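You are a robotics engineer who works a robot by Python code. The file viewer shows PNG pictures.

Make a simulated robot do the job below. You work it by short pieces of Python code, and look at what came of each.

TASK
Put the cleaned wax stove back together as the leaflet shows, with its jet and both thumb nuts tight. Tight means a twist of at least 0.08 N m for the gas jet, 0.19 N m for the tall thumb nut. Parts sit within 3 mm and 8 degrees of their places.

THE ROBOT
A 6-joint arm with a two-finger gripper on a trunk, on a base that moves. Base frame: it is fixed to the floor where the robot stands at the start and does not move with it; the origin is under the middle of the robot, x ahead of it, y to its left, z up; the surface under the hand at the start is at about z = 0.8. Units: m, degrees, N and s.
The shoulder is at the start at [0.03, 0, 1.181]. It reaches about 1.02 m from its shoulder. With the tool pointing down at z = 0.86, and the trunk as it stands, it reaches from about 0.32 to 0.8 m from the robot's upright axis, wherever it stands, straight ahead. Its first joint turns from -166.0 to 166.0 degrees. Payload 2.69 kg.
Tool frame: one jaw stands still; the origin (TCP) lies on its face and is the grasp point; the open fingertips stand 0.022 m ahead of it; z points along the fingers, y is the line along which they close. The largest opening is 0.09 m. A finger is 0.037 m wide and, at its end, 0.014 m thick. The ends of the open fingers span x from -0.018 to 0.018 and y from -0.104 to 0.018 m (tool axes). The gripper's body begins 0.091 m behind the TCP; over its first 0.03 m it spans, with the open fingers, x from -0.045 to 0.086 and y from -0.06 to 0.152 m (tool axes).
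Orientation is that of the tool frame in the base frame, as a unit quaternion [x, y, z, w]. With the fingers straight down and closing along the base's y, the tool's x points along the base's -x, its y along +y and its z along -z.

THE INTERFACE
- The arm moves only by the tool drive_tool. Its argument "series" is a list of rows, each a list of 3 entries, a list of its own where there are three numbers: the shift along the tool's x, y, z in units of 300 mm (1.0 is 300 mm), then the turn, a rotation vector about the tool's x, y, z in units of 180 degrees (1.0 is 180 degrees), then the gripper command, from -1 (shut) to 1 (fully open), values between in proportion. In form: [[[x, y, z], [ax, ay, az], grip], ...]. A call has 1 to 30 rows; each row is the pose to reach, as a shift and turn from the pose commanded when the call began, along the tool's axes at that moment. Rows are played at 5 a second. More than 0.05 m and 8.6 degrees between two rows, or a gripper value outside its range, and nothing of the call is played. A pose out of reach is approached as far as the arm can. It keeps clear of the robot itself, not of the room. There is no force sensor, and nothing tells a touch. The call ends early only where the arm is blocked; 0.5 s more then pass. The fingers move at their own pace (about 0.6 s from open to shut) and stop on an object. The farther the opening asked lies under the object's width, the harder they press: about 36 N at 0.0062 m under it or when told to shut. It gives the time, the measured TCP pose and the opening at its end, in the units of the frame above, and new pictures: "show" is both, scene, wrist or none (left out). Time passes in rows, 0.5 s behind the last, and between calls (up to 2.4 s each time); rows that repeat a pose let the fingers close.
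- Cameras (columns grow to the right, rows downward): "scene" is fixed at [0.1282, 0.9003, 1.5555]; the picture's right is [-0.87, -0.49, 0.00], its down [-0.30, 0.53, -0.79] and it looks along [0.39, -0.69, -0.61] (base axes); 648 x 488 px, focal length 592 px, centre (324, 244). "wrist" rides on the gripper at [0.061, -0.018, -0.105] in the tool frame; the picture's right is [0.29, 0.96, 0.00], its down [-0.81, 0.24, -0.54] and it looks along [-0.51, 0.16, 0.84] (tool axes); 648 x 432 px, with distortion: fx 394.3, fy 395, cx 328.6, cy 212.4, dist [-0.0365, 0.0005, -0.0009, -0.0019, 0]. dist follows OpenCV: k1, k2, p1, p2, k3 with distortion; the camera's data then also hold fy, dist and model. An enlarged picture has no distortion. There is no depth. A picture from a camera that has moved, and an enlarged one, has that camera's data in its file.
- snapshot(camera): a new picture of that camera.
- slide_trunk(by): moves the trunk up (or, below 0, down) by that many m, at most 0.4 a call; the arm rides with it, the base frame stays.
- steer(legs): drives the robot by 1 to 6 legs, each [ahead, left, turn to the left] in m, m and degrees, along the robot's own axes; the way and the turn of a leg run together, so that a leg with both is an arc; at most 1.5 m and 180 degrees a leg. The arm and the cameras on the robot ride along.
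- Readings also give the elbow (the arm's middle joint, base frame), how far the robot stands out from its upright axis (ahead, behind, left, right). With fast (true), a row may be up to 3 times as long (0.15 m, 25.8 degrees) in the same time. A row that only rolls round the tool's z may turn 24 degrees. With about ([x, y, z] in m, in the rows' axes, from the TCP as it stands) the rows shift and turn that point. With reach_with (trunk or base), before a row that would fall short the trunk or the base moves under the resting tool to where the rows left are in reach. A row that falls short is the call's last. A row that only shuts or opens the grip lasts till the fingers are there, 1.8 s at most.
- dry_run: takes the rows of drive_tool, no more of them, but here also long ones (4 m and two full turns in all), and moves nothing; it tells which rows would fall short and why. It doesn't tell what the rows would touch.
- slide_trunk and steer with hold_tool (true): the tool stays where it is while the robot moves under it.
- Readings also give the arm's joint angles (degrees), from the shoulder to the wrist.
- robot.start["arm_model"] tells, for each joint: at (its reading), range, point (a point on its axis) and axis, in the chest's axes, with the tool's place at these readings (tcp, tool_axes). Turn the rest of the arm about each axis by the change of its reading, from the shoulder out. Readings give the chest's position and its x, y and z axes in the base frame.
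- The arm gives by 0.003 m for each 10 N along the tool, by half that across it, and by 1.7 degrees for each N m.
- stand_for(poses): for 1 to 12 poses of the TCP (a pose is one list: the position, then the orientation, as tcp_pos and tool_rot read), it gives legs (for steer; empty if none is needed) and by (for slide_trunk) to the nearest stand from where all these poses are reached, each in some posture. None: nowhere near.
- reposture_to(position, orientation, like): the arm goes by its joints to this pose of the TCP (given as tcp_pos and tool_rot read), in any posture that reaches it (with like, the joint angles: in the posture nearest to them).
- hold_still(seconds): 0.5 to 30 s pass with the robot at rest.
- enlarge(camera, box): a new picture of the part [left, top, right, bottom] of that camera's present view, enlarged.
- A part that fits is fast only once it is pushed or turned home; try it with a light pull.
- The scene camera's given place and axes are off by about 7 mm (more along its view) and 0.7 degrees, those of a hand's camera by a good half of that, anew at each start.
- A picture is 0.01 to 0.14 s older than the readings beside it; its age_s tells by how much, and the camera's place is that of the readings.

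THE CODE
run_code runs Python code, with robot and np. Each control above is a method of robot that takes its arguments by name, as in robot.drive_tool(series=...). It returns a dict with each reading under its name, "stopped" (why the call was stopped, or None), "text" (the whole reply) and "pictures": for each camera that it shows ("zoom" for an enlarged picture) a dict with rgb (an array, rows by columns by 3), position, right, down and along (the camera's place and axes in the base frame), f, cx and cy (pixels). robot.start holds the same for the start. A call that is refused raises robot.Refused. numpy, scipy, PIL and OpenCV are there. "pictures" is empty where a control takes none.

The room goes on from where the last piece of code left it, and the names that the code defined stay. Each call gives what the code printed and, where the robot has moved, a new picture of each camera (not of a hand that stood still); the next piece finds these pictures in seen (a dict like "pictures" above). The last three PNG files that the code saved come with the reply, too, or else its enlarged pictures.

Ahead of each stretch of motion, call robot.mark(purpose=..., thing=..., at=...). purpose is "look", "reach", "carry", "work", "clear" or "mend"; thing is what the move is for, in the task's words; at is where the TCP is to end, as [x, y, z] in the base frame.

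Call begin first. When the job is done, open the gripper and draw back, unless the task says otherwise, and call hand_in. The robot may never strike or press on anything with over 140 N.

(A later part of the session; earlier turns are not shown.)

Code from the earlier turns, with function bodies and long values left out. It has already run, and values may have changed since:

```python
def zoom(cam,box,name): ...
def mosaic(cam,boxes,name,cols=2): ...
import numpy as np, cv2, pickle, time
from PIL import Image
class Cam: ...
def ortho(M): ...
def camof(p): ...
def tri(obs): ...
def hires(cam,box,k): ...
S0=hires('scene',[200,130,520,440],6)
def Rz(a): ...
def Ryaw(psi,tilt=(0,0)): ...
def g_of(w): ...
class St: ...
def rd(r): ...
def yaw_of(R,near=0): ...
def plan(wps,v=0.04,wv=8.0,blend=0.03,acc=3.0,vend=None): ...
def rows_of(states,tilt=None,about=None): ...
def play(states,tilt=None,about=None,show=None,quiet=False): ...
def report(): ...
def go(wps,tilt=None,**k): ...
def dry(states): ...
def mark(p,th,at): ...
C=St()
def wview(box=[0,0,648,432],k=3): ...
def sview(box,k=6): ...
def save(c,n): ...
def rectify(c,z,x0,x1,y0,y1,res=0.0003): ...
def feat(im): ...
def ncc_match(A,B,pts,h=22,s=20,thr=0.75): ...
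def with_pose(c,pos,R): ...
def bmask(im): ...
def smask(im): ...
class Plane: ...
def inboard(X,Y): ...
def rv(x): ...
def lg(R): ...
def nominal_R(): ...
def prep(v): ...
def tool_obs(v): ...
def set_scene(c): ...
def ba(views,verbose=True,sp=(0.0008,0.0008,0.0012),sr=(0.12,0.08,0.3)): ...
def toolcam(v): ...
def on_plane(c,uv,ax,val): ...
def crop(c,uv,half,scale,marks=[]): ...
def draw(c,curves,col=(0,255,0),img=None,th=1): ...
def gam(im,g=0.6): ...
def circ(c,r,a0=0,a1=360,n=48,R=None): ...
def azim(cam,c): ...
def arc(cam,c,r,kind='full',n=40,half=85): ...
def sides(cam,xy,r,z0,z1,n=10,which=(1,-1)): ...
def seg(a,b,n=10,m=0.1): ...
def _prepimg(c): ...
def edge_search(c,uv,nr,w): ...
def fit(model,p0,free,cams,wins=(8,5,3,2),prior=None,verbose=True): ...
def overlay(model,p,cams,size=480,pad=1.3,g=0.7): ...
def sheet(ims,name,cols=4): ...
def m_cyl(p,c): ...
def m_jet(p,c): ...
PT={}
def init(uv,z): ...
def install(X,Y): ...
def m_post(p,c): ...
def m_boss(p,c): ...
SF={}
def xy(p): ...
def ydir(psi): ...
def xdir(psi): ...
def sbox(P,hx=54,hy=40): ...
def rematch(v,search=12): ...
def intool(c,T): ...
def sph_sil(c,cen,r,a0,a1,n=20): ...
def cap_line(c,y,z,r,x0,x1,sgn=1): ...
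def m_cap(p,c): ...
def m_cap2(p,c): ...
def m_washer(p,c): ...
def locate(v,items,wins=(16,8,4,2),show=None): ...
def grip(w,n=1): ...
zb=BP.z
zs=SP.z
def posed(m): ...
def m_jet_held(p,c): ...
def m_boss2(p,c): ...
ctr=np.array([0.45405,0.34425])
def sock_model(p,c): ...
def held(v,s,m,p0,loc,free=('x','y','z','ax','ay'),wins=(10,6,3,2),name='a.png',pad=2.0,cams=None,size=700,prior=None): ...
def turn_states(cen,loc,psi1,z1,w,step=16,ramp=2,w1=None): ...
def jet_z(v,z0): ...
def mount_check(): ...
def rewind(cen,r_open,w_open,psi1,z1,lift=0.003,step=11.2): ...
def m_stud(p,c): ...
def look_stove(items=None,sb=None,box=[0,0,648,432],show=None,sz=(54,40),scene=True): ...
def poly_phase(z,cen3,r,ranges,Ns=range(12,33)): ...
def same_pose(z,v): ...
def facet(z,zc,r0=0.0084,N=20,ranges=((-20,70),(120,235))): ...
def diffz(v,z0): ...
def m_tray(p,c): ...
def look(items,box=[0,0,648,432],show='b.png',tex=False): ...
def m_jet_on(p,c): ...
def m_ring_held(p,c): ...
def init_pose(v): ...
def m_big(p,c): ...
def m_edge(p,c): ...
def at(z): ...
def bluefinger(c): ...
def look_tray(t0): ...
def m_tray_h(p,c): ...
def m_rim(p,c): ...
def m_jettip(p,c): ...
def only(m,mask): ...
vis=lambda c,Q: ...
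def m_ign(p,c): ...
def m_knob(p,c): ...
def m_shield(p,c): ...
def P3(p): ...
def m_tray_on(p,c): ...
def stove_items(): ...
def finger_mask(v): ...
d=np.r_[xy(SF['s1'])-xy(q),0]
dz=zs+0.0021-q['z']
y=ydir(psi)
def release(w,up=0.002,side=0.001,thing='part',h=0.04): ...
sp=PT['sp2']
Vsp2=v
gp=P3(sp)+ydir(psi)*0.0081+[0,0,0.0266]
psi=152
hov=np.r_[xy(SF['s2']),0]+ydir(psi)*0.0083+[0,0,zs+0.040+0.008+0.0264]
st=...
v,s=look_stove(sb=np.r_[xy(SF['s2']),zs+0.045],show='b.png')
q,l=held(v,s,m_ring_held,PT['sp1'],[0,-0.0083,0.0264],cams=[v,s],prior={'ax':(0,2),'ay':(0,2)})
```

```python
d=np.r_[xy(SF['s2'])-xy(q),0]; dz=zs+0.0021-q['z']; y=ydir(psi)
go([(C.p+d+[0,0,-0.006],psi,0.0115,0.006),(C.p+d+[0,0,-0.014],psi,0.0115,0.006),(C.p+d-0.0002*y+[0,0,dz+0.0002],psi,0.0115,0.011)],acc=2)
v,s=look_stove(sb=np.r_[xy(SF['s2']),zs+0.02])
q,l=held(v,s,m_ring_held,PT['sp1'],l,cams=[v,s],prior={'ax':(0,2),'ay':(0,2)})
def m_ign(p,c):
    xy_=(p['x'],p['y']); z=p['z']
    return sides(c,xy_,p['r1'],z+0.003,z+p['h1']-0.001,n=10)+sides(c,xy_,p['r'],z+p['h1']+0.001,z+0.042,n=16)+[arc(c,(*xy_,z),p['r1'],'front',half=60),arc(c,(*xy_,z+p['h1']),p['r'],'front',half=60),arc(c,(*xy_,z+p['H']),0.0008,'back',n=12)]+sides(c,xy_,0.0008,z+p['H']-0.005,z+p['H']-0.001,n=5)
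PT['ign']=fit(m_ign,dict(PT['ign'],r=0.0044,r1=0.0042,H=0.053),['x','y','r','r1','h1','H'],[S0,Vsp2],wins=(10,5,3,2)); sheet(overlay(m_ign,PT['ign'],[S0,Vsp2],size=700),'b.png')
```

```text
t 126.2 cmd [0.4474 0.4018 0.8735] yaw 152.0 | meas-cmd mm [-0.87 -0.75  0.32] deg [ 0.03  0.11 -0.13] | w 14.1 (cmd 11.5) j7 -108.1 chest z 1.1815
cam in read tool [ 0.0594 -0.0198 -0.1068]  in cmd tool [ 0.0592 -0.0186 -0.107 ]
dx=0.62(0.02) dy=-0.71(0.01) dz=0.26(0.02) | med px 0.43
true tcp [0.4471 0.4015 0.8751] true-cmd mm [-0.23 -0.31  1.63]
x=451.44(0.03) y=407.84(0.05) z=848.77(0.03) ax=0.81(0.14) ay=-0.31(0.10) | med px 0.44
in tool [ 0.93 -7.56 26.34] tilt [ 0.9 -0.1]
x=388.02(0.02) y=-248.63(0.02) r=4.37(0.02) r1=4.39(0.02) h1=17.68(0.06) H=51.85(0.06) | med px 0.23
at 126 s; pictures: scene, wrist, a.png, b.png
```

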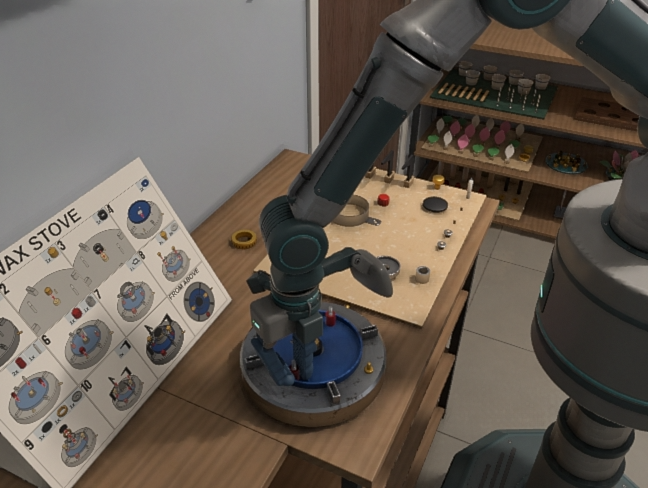

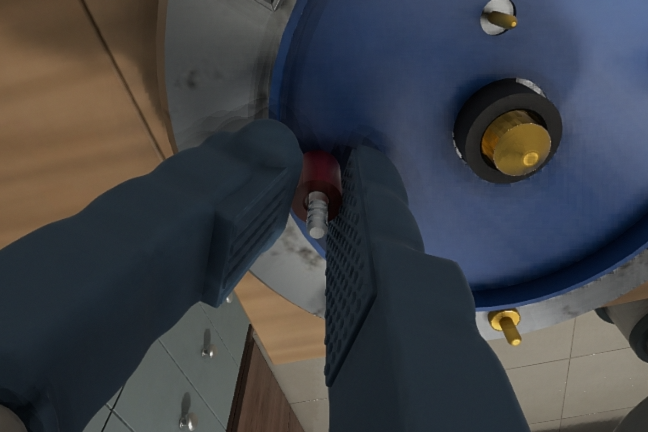

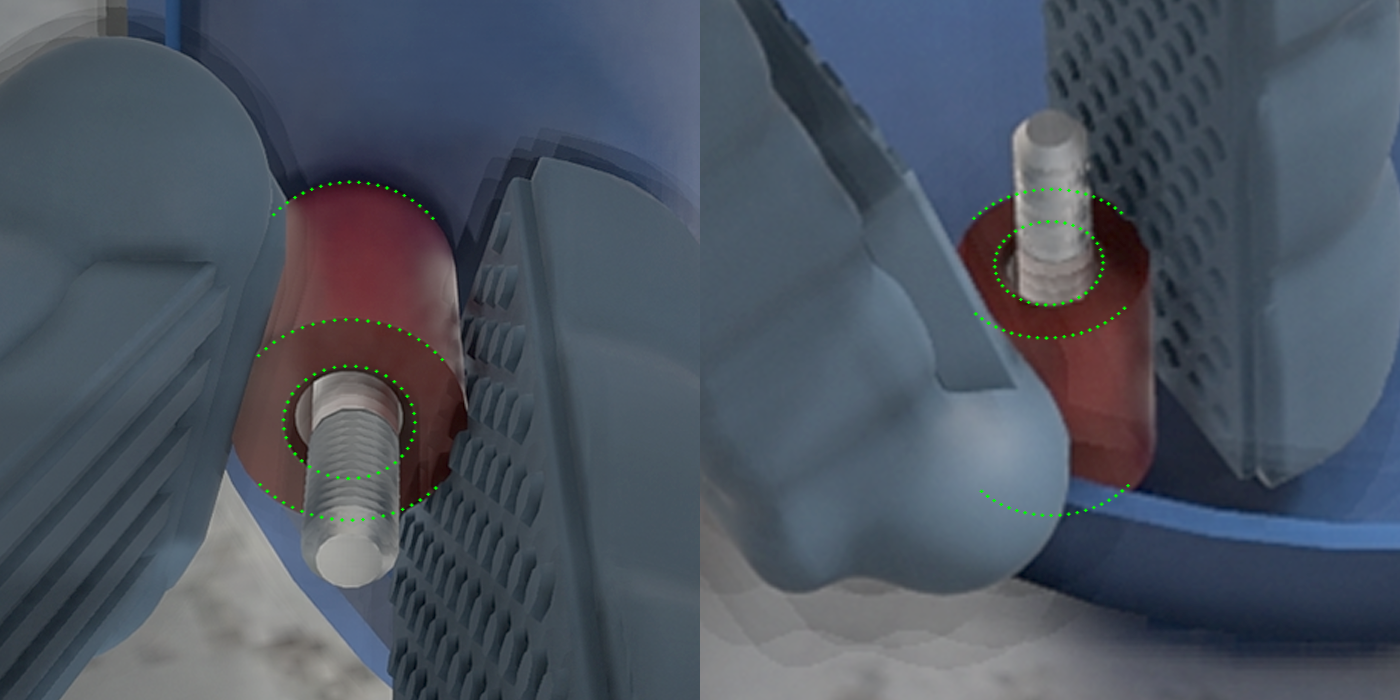

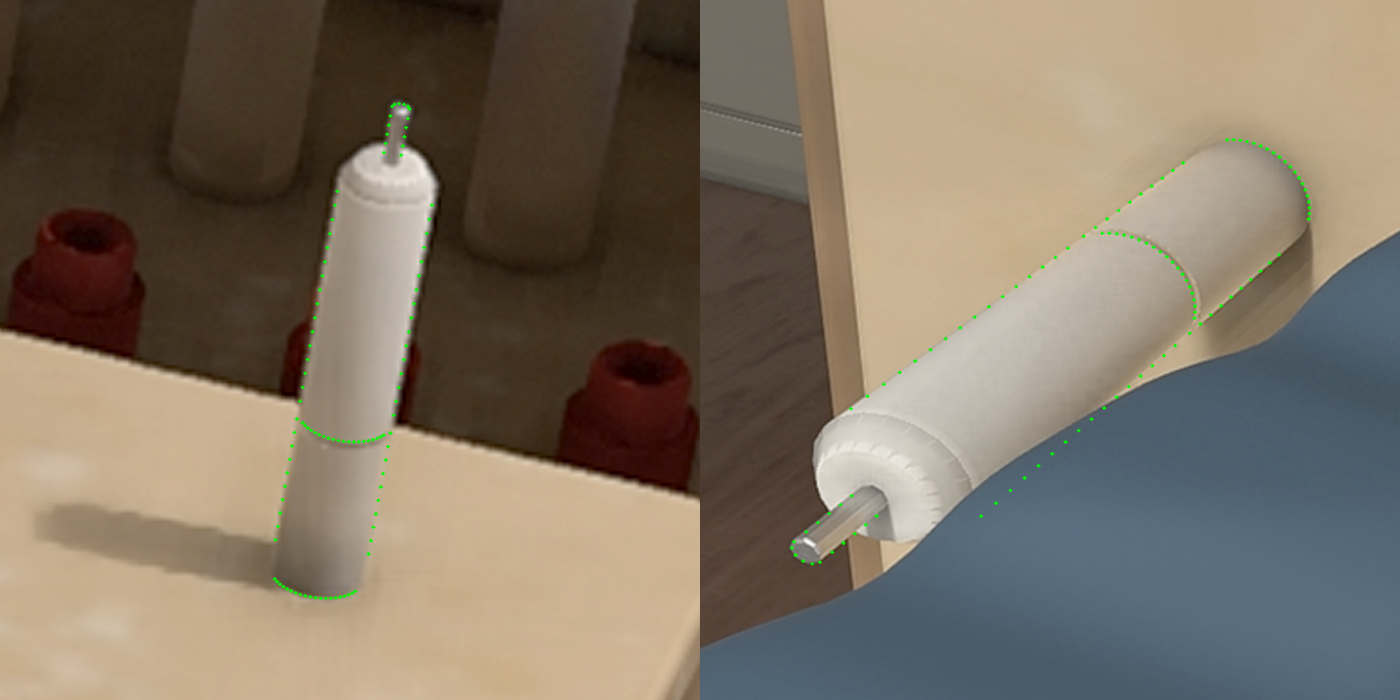

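```python
import os
import dis,io
def brief(f):
    out=[]
    for i in dis.get_instructions(f):
        if i.opname in('RESUME','PRECALL','CACHE','PUSH_NULL','POP_TOP','COPY_FREE_VARS','MAKE_CELL'): continue
        a=i.argrepr.replace('NULL + ','').replace('NULL|self + ','').replace(' + NULL|self','').replace(' + NULL','')
        if i.opname.startswith('STORE'): out.append('->'+a+';')
        elif i.opname.startswith('LOAD_ATTR') or i.opname=='LOAD_METHOD': out.append('.'+a)
        elif i.opname.startswith('LOAD'): out.append(a[:40])
        elif i.opname.startswith('CALL'): out.append('()%s'%i.arg)
        elif i.opname=='BINARY_SUBSCR': out.append('[]')
        else: out.append(a if i.opname in('BINARY_OP','COMPARE_OP','KW_NAMES') else i.opname.lower()[:8])
    print(f.__name__,':',' '.join(out),'\n')
for f in [release,grip,look,look_stove,held,turn_states,rewind,posed,m_ign,m_knob]: brief(f)
Image.open('S0.png').size
```

```text
release : mark 'clear' thing C .p 0 0 h build_li + ()3 C .p ydir C .psi ()1 side * + 0 0 up build_li + ->p1; play np .r_ C .p ydir C .psi ()1 side * 0.5 * + 0 0 up 0.3 * build_li + C .psi w build_tu [] np .r_ p1 C .psi w build_tu [] build_li True ('quiet',) ()2 return_c 

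grip : play np .r_ C .p C .psi w build_tu [] build_li n * ()1 return_v 

look : wview box ()1 ->v; init_pose v ()1 finger_mask v ()1 v ->occ; locate v, items show ('show',) ()3 LOC .append v ()1 v .T 0 [] C .p - C ->err; v return_v 

look_stove : wview box ()1 ->v; init_pose v ()1 finger_mask v ()1 v ->occ; locate v, items copy to_bool pop_jump stove_items ()0 show ('show',) ()3 LOC .append v ()1 scene to_bool pop_jump set_scene sview sbox sb pop_jump np .r_ ctr zs 0.02 + build_tu [] jump_for sb build_li sz list_ext ()6 ()0 ()1 ()1 jump_for None ->s; v, s build_tu return_v 

held : v .T 0 [] v .T 1 [] np .array loc ()1 @ + ->o, cams; copy to_bool pop_jump v, s build_li ->cams; fit posed m ()1 dict dict 0 0 ('ax', 'ay') ()2 build_tu build_ma dict p0, o 0 [] o 1 [] o 2 [] ('x', 'y', 'z') ()4 dict_mer ()1 list free ()1 cams, wins prior ('wins', 'prior') ()6 ->q; v .T 1 [] .T np .array q 'x' [] q 'y' [] q 'z' [] build_li ()1 v .T 0 [] - @ ->l; print 'in tool' l 1000 * .round 2 ()1 'tilt' v .T 1 [] .T q 'ax' [] q 'ay' [] 0 build_li @ .round 1 ()1 None 2 binary_s ()4 name to_bool pop_jump sheet overlay posed m ()1 q, v s build_li pad, size ('pad', 'size') ()5 name ()2 q, l build_tu return_v 

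turn_states : psi1 C .psi - ->d; int np .ceil abs d ()1 step / ()1 ()1 ramp + ->n; np .minimum 1 np .minimum np .arange 1 n 1 + ()2 np .arange n 0 -1 ()3 ()2 ramp 1 + / ()2 ->wts; np .cumsum wts ()1 wts .sum ()0 / ->s; C .p None 2 binary_s cen Ryaw C .psi ()1 np .r_ loc 0 build_tu [] @ None 2 binary_s - - ->e0; build_li ->out; enumerate s ()1 get_iter for_iter unpack_s ->k, u; C .psi d, u * + ->a; cen Ryaw a ()1 np .r_ loc 0 build_tu [] @ None 2 binary_s - e0 max 0 1 k 1 + 2 / - ()2 * + ->p; out .append np .r_ p C .p 2 [] z1 C .p 2 [] - u * + a w1 pop_jump w jump_for w, w1 w - u * + build_tu [] ()1 jump_bac end_for np .array out ()1 return_v 

rewind : np .r_ C .p C .psi w_open build_tu [] build_li ->st; psi1 C .psi - ->d; int np .ceil abs d ()1 step / ()1 ()1 ->n; abs d ()1 29 / step 1.03 * bool(<=) pop_jump min n 29 ()2 jump_for n ->n; C .p 2 [] ->z0; cen, r_open ydir C .psi ()1 None 2 binary_s * + st 0 [] None 2 ->; range 1 n 1 + ()2 get_iter for_iter ->k; k, n / ->u; C .psi d, u * + ->a; st .append np .r_ cen, r_open ydir a ()1 None 2 binary_s * + z0, z1 z0 - u * + lift np .sin np .pi u * ()1 * + a, w_open build_tu [] ()1 jump_bac end_for np .array st ()1 return_v 

posed : m build_tu <code object model at 0x555ea650e670, fi make_fun set_func ->model; model return_v 

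m_ign : p 'x' [] p 'y' [] build_tu ->xy_, p; 'z' [] ->z; sides c, xy_ p 'r1' [] z 0.003 + z, p 'h1' [] + 0.001 - 10 ('n',) ()6 sides c, xy_ p 'r' [] z, p 'h1' [] + 0.001 + z 0.042 + 16 ('n',) ()6 + arc c build_li xy_ list_ext z list_app ()6 p 'r1' [] 'front' 60 ('half',) ()5 arc c build_li xy_ list_ext z, p 'h1' [] + list_app ()6 p 'r' [] 'front' 60 ('half',) ()5 arc c build_li xy_ list_ext z, p 'H' [] + list_app ()6 0.0008 'back' 12 ('n',) ()5 build_li + sides c, xy_ 0.0008 z, p 'H' [] + 0.005 - z, p 'H' [] + 0.001 - 5 ('n',) ()6 + return_v 

m_knob : p 'x' [] p 'y' [] build_tu ->xy_, p; 'z' [] ->z; arc c build_li xy_ list_ext z, p 'h' [] + list_app ()6 p 'rt' [] ()3 arc c build_li xy_ list_ext z list_app ()6 p 'r' [] 'front' 70 ('half',) ()5 build_li sides c, xy_ p 'r' [] z 0.002 + z 0.012 + ()5 + return_v
at 126 s; pictures: none, as the robot has not moved
```

View /workdir/runs/start0/S0.png

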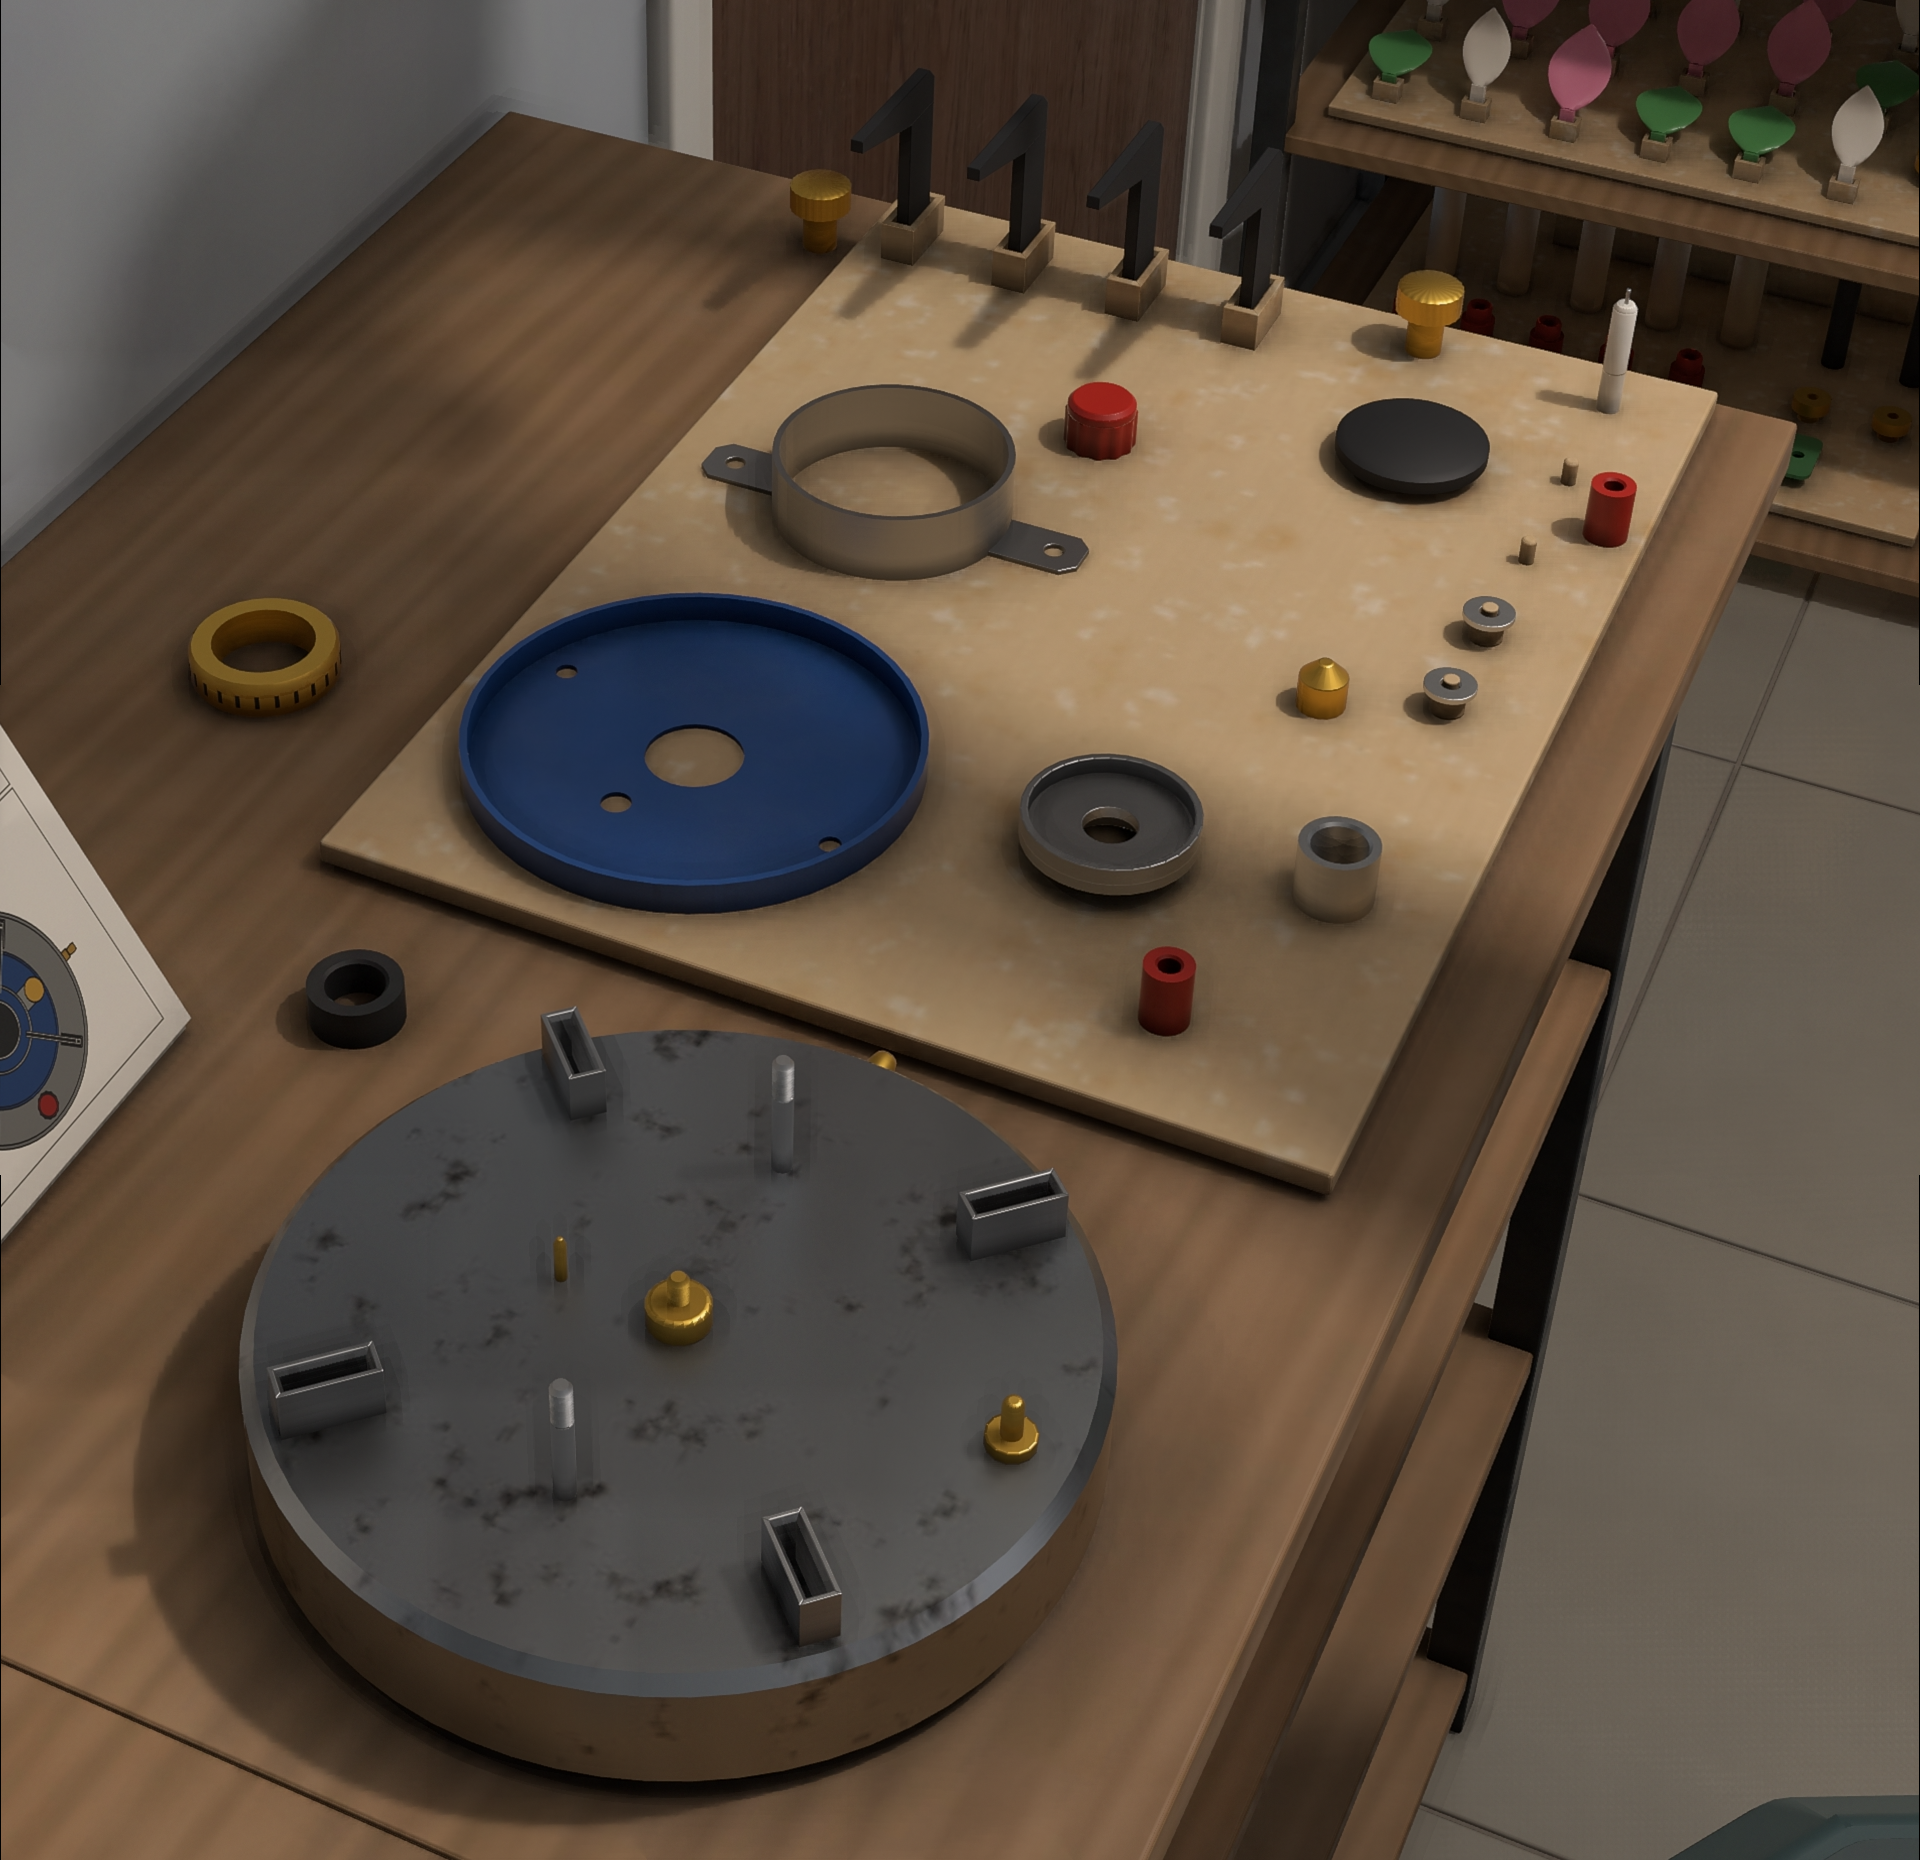

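```python
r=robot.snapshot(camera='scene'); Image.fromarray(r['pictures']['scene']['rgb']).resize((1296,976),Image.LANCZOS).save('a.png')
s=set_scene(sview(sbox(np.r_[ctr,zs+0.02],90,70))); Image.fromarray(gam(s.img,0.8)).save('b.png')
v=wview(); Image.fromarray(gam(v.img,0.8)).save('c.png'); print(s.img.shape,v.img.shape)
```

```text
cam in read tool [ 0.0594 -0.0198 -0.1068]  in cmd tool [ 0.0592 -0.0186 -0.107 ]
(840, 1080, 3) (1296, 1944, 3)
at 126 s; pictures: a.png, b.png, c.png
```

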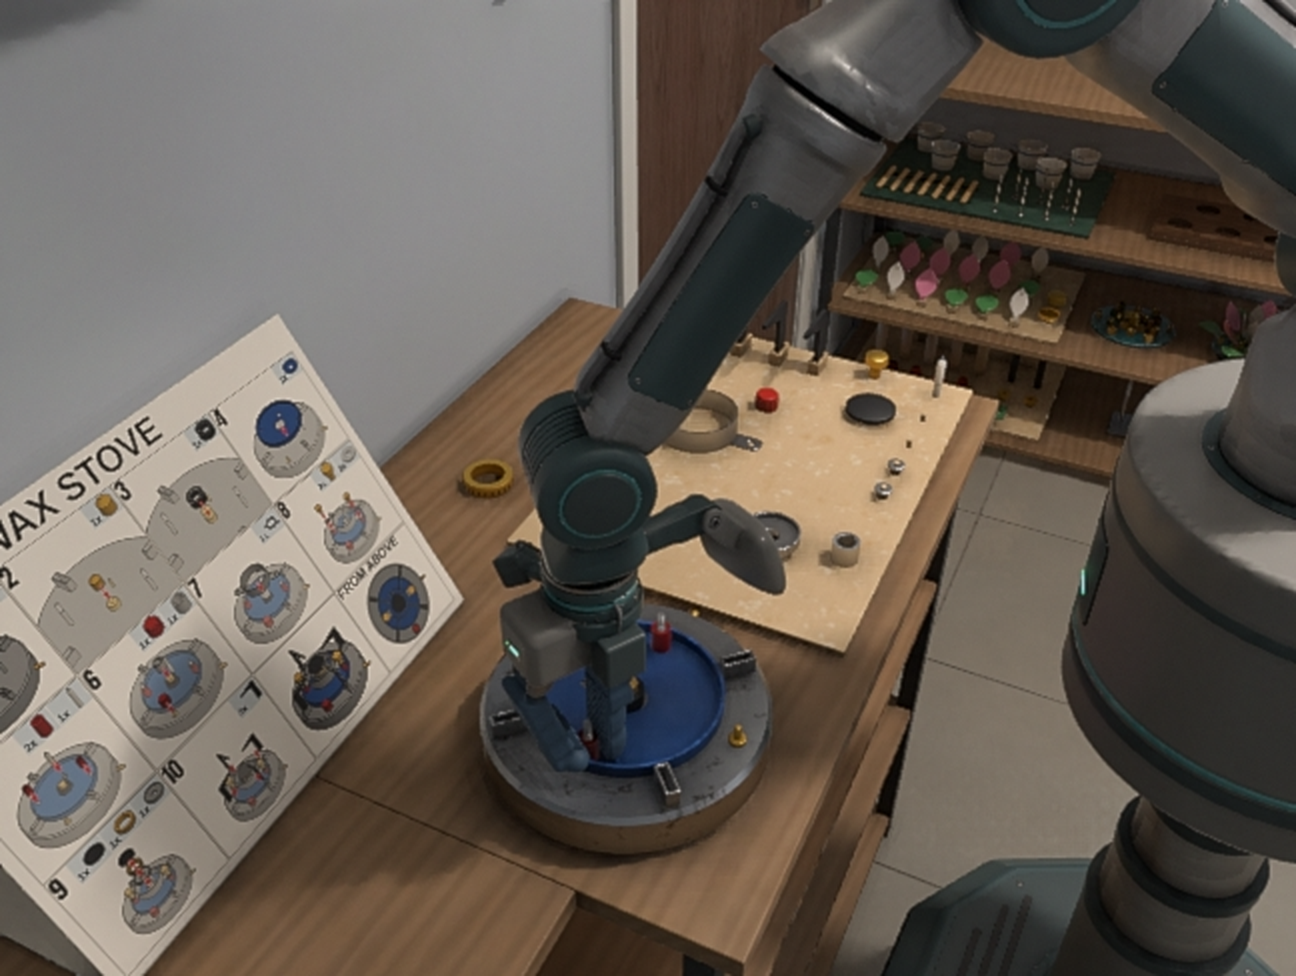

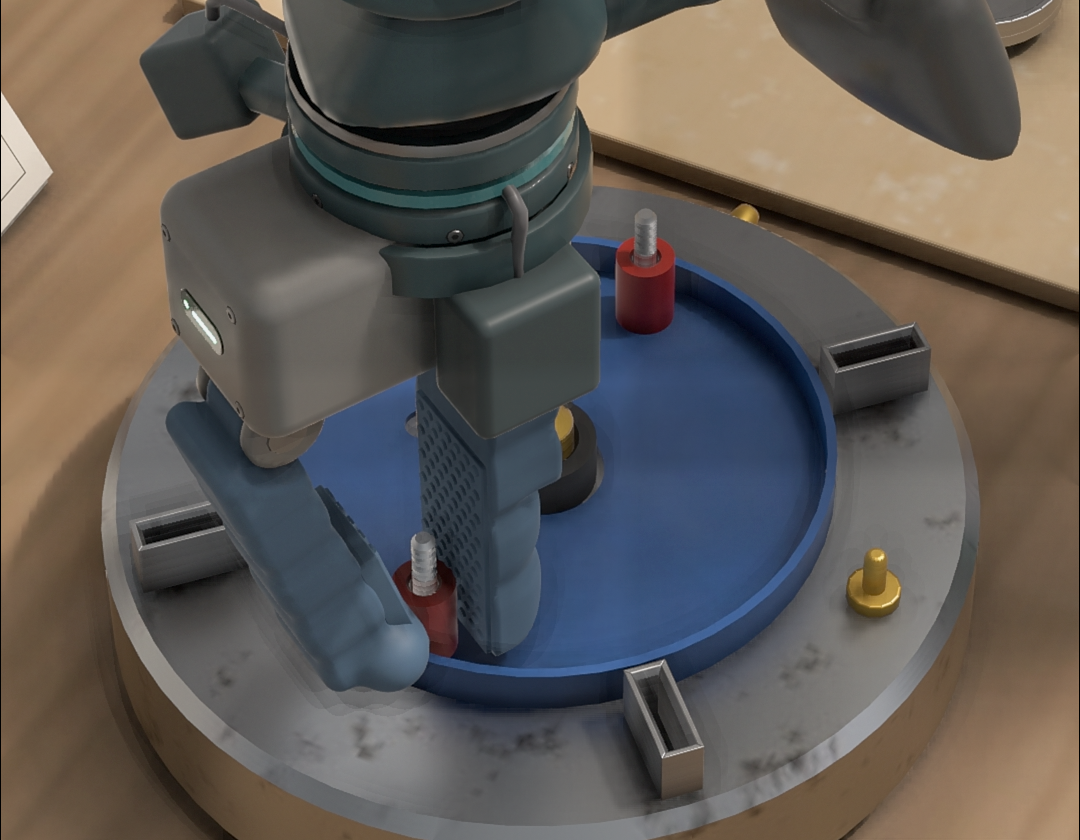

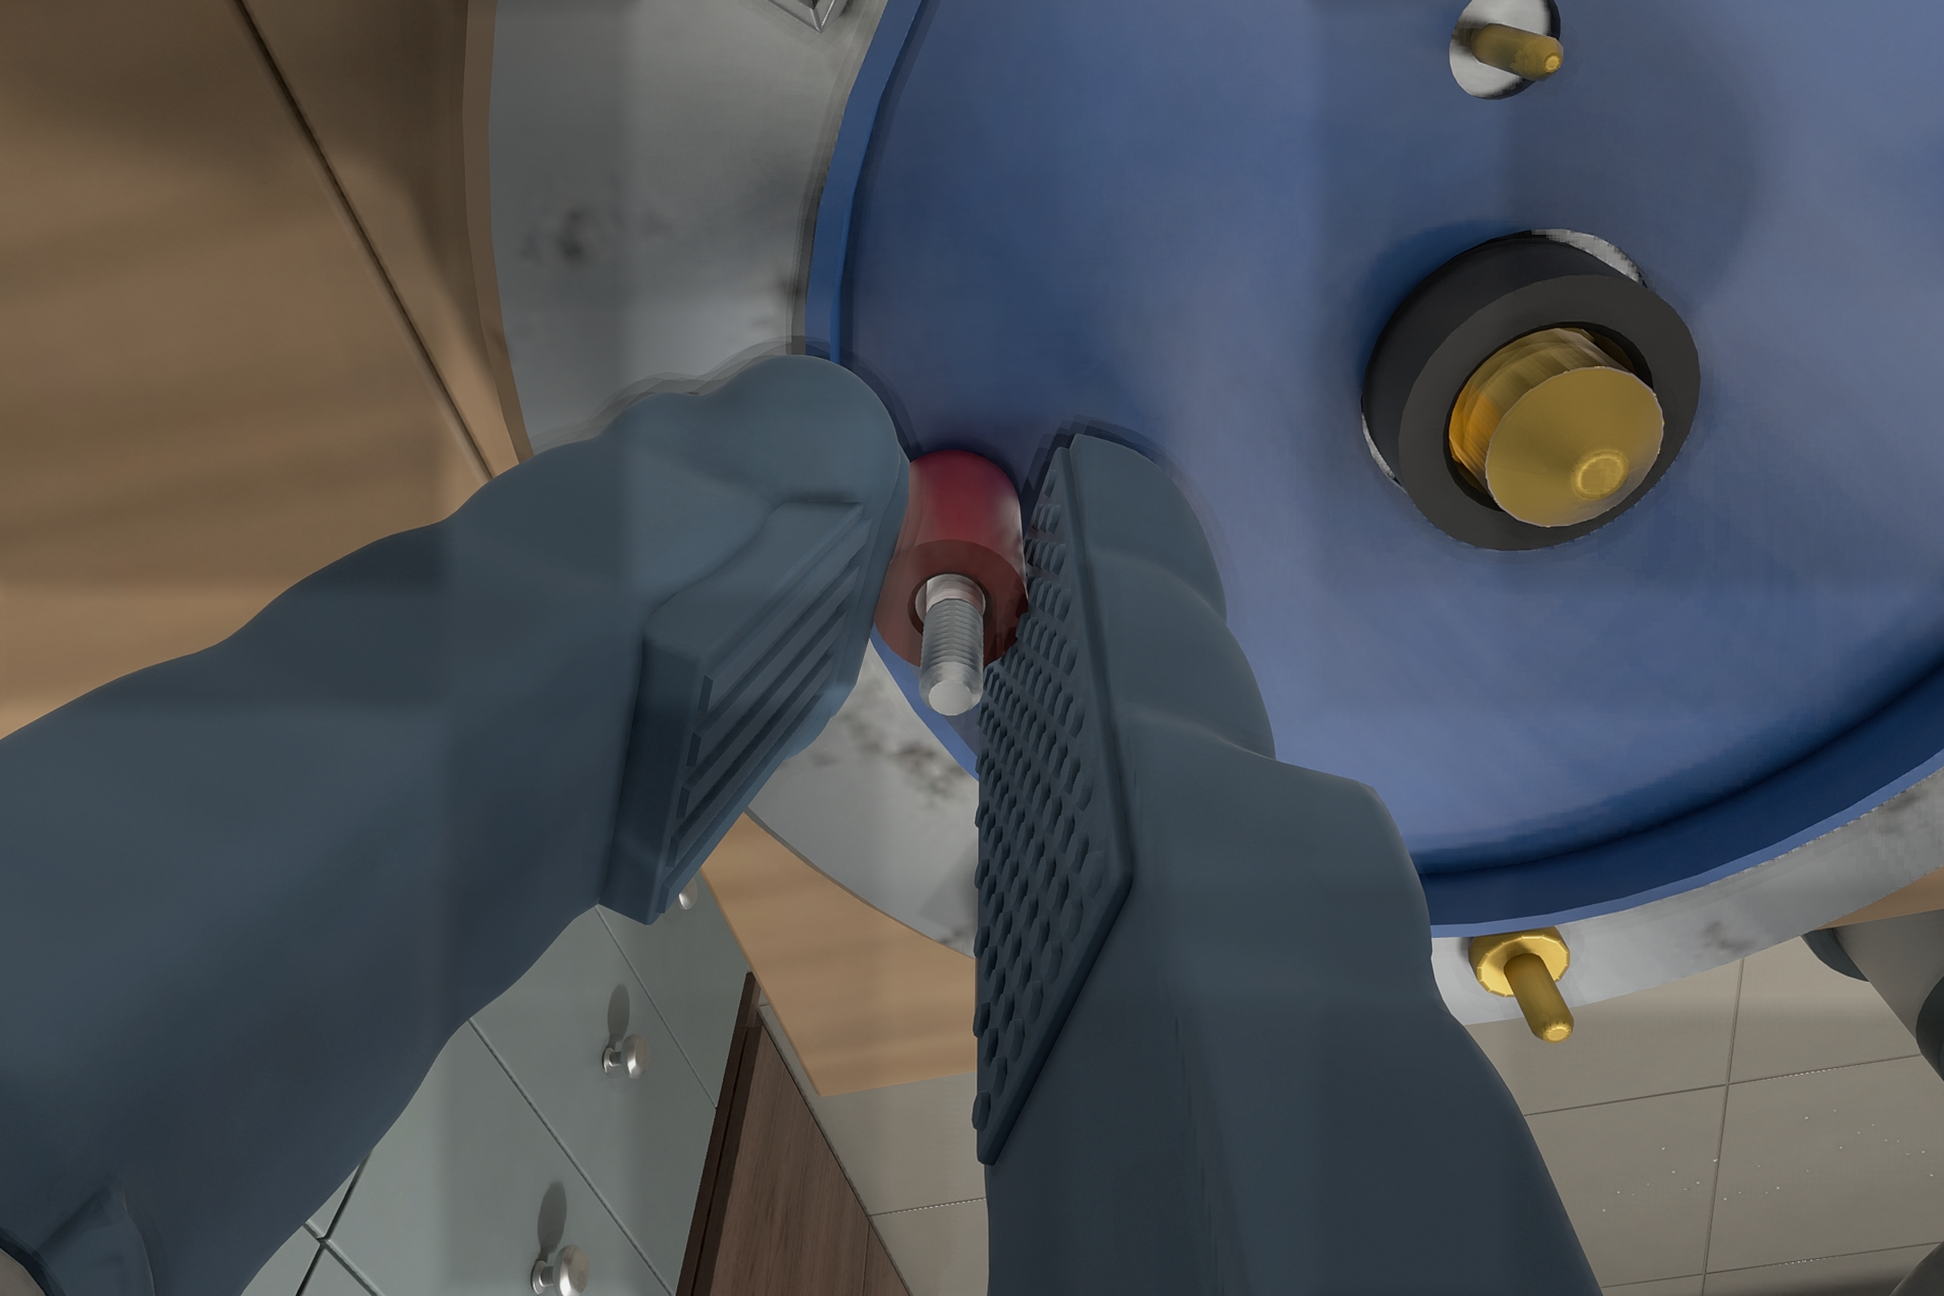

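```python
brief(locate); brief(init_pose); brief(stove_items)
PT['w2']['t']=0.0025
g=PT['ign']; psi=115
release(0.021,thing='red spacer')
hov=np.r_[g['x'],g['y'],0.882]+ydir(psi)*0.0075-np.array([-0.0015,0.0003,0.0018])
mark('reach','igniter',hov)
go([(C.p+[0,0,0.047],152,0.021,0.025),(np.r_[0.43,0.2,0.928],140,0.021),(np.r_[hov[:2]+[0.004,0.04],0.922],psi+2,0.021),(np.r_[hov[:2],0.905],psi,0.021,0.025),(hov,psi,0.021,0.02)])
```

```text
locate : items build_tu <code object model at 0x7f8749a4e2b0, fi make_fun set_func ->model; fit model dict 0.0 0.0 0.0 ('dx', 'dy', 'dz') ()3 build_li ('dx', 'dy', 'dz') list_ext v build_li wins ('dx', 'dy', 'dz') get_iter k swap build_ma swap get_iter for_iter ->k, k; (0, 0.0015) map_add jump_bac end_for swap ->k; ('wins', 'prior') ()6 ->p; np .array p 'dx' [] p 'dy' [] p 'dz' [] build_li ()1 ->d, v; .pos d + v ->pos; v .T 0 [] d + v .T 1 [] build_tu v ->T; print 'true tcp' v .T 0 [] 'true-cmd mm' v .T 0 [] v .cmd 0 [] - 1000 * .round 2 ()1 ()4 show to_bool pop_jump save draw v items get_iter m q P swap build_li swap get_iter for_iter unpack_s ->m, q; m q, v ()2 get_iter get_iter for_iter ->P, P; list_app jump_bac end_for jump_bac end_for swap ->P; ->q; ->m; gam v .img ()1 ('img',) ()3 show ()2 return_c return_c swap swap ->k; reraise swap swap ->P; ->q; ->m; reraise 

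init_pose : prep v ()1 tool_obs v ()1 ->ob; ob 0 [] 0 [] ob 1 [] 0 [] + 2 / build_li (0.0002, 0, 0) list_ext + ->p, ob; 2 [] 0 [] C .err0 + ->c; np .linalg .norm p, c - ()1 0.0018 bool(<) pop_jump 2 p * c + 3 / ->p; ob 1 [] 1 [] ->R, p; R build_tu v ->T; p, R K .mp @ + v ->pos; R K .mR @ v ->R; return_c 

stove_items : sock_model SF 'sock' [] build_tu m_rim SF 'rim' [] build_tu m_boss SF 'valve' [] build_tu build_li EXTRA + return_v 

t 132.9 cmd [ 0.3827 -0.2521  0.8802] yaw 115.0 | meas-cmd mm [-0.52  1.3   1.3 ] deg [ 0.1  -0.06  0.16] | w 20.9 (cmd 21.0) j7 -151.1 chest z 1.1809
at 133 s; pictures: scene, wrist
```

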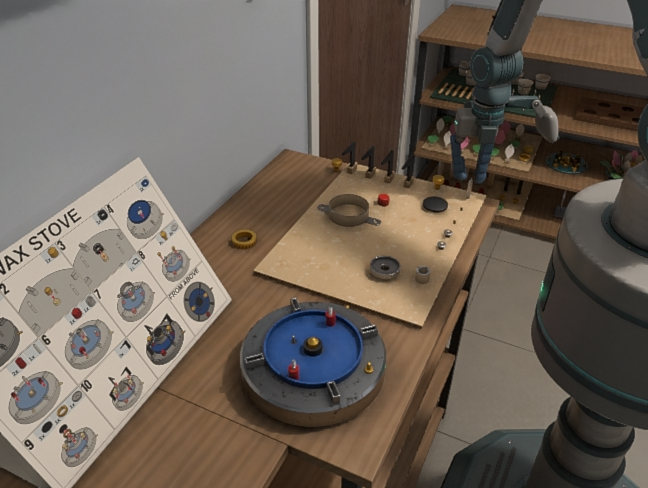

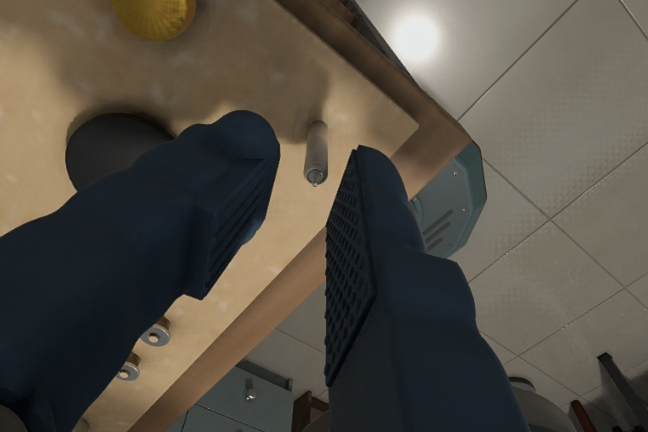

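```python
v=look([(m_ign,PT['ign'])]); Vign=v
s=set_scene(sview(sbox(np.r_[PT['ign']['x'],PT['ign']['y'],zb+0.03])))
sheet(overlay(m_ign,PT['ign'],[v,s],size=700,pad=1.8),'a.png')
L=hires('scene',[0,200,240,488],6); Image.fromarray(gam(L.img,0.9)).save('c.png'); print(L.img.shape)
```

```text
cam in read tool [ 0.0627 -0.0174 -0.1069]  in cmd tool [ 0.0613 -0.0175 -0.1082]
dx=-1.25(0.06) dy=-0.93(0.08) dz=0.58(0.23) | med px 0.20
true tcp [ 0.3812 -0.2526  0.8828] true-cmd mm [-1.54 -0.53  2.62]
(1728, 1440, 3)
at 133 s; pictures: b.png, a.png, c.png
```

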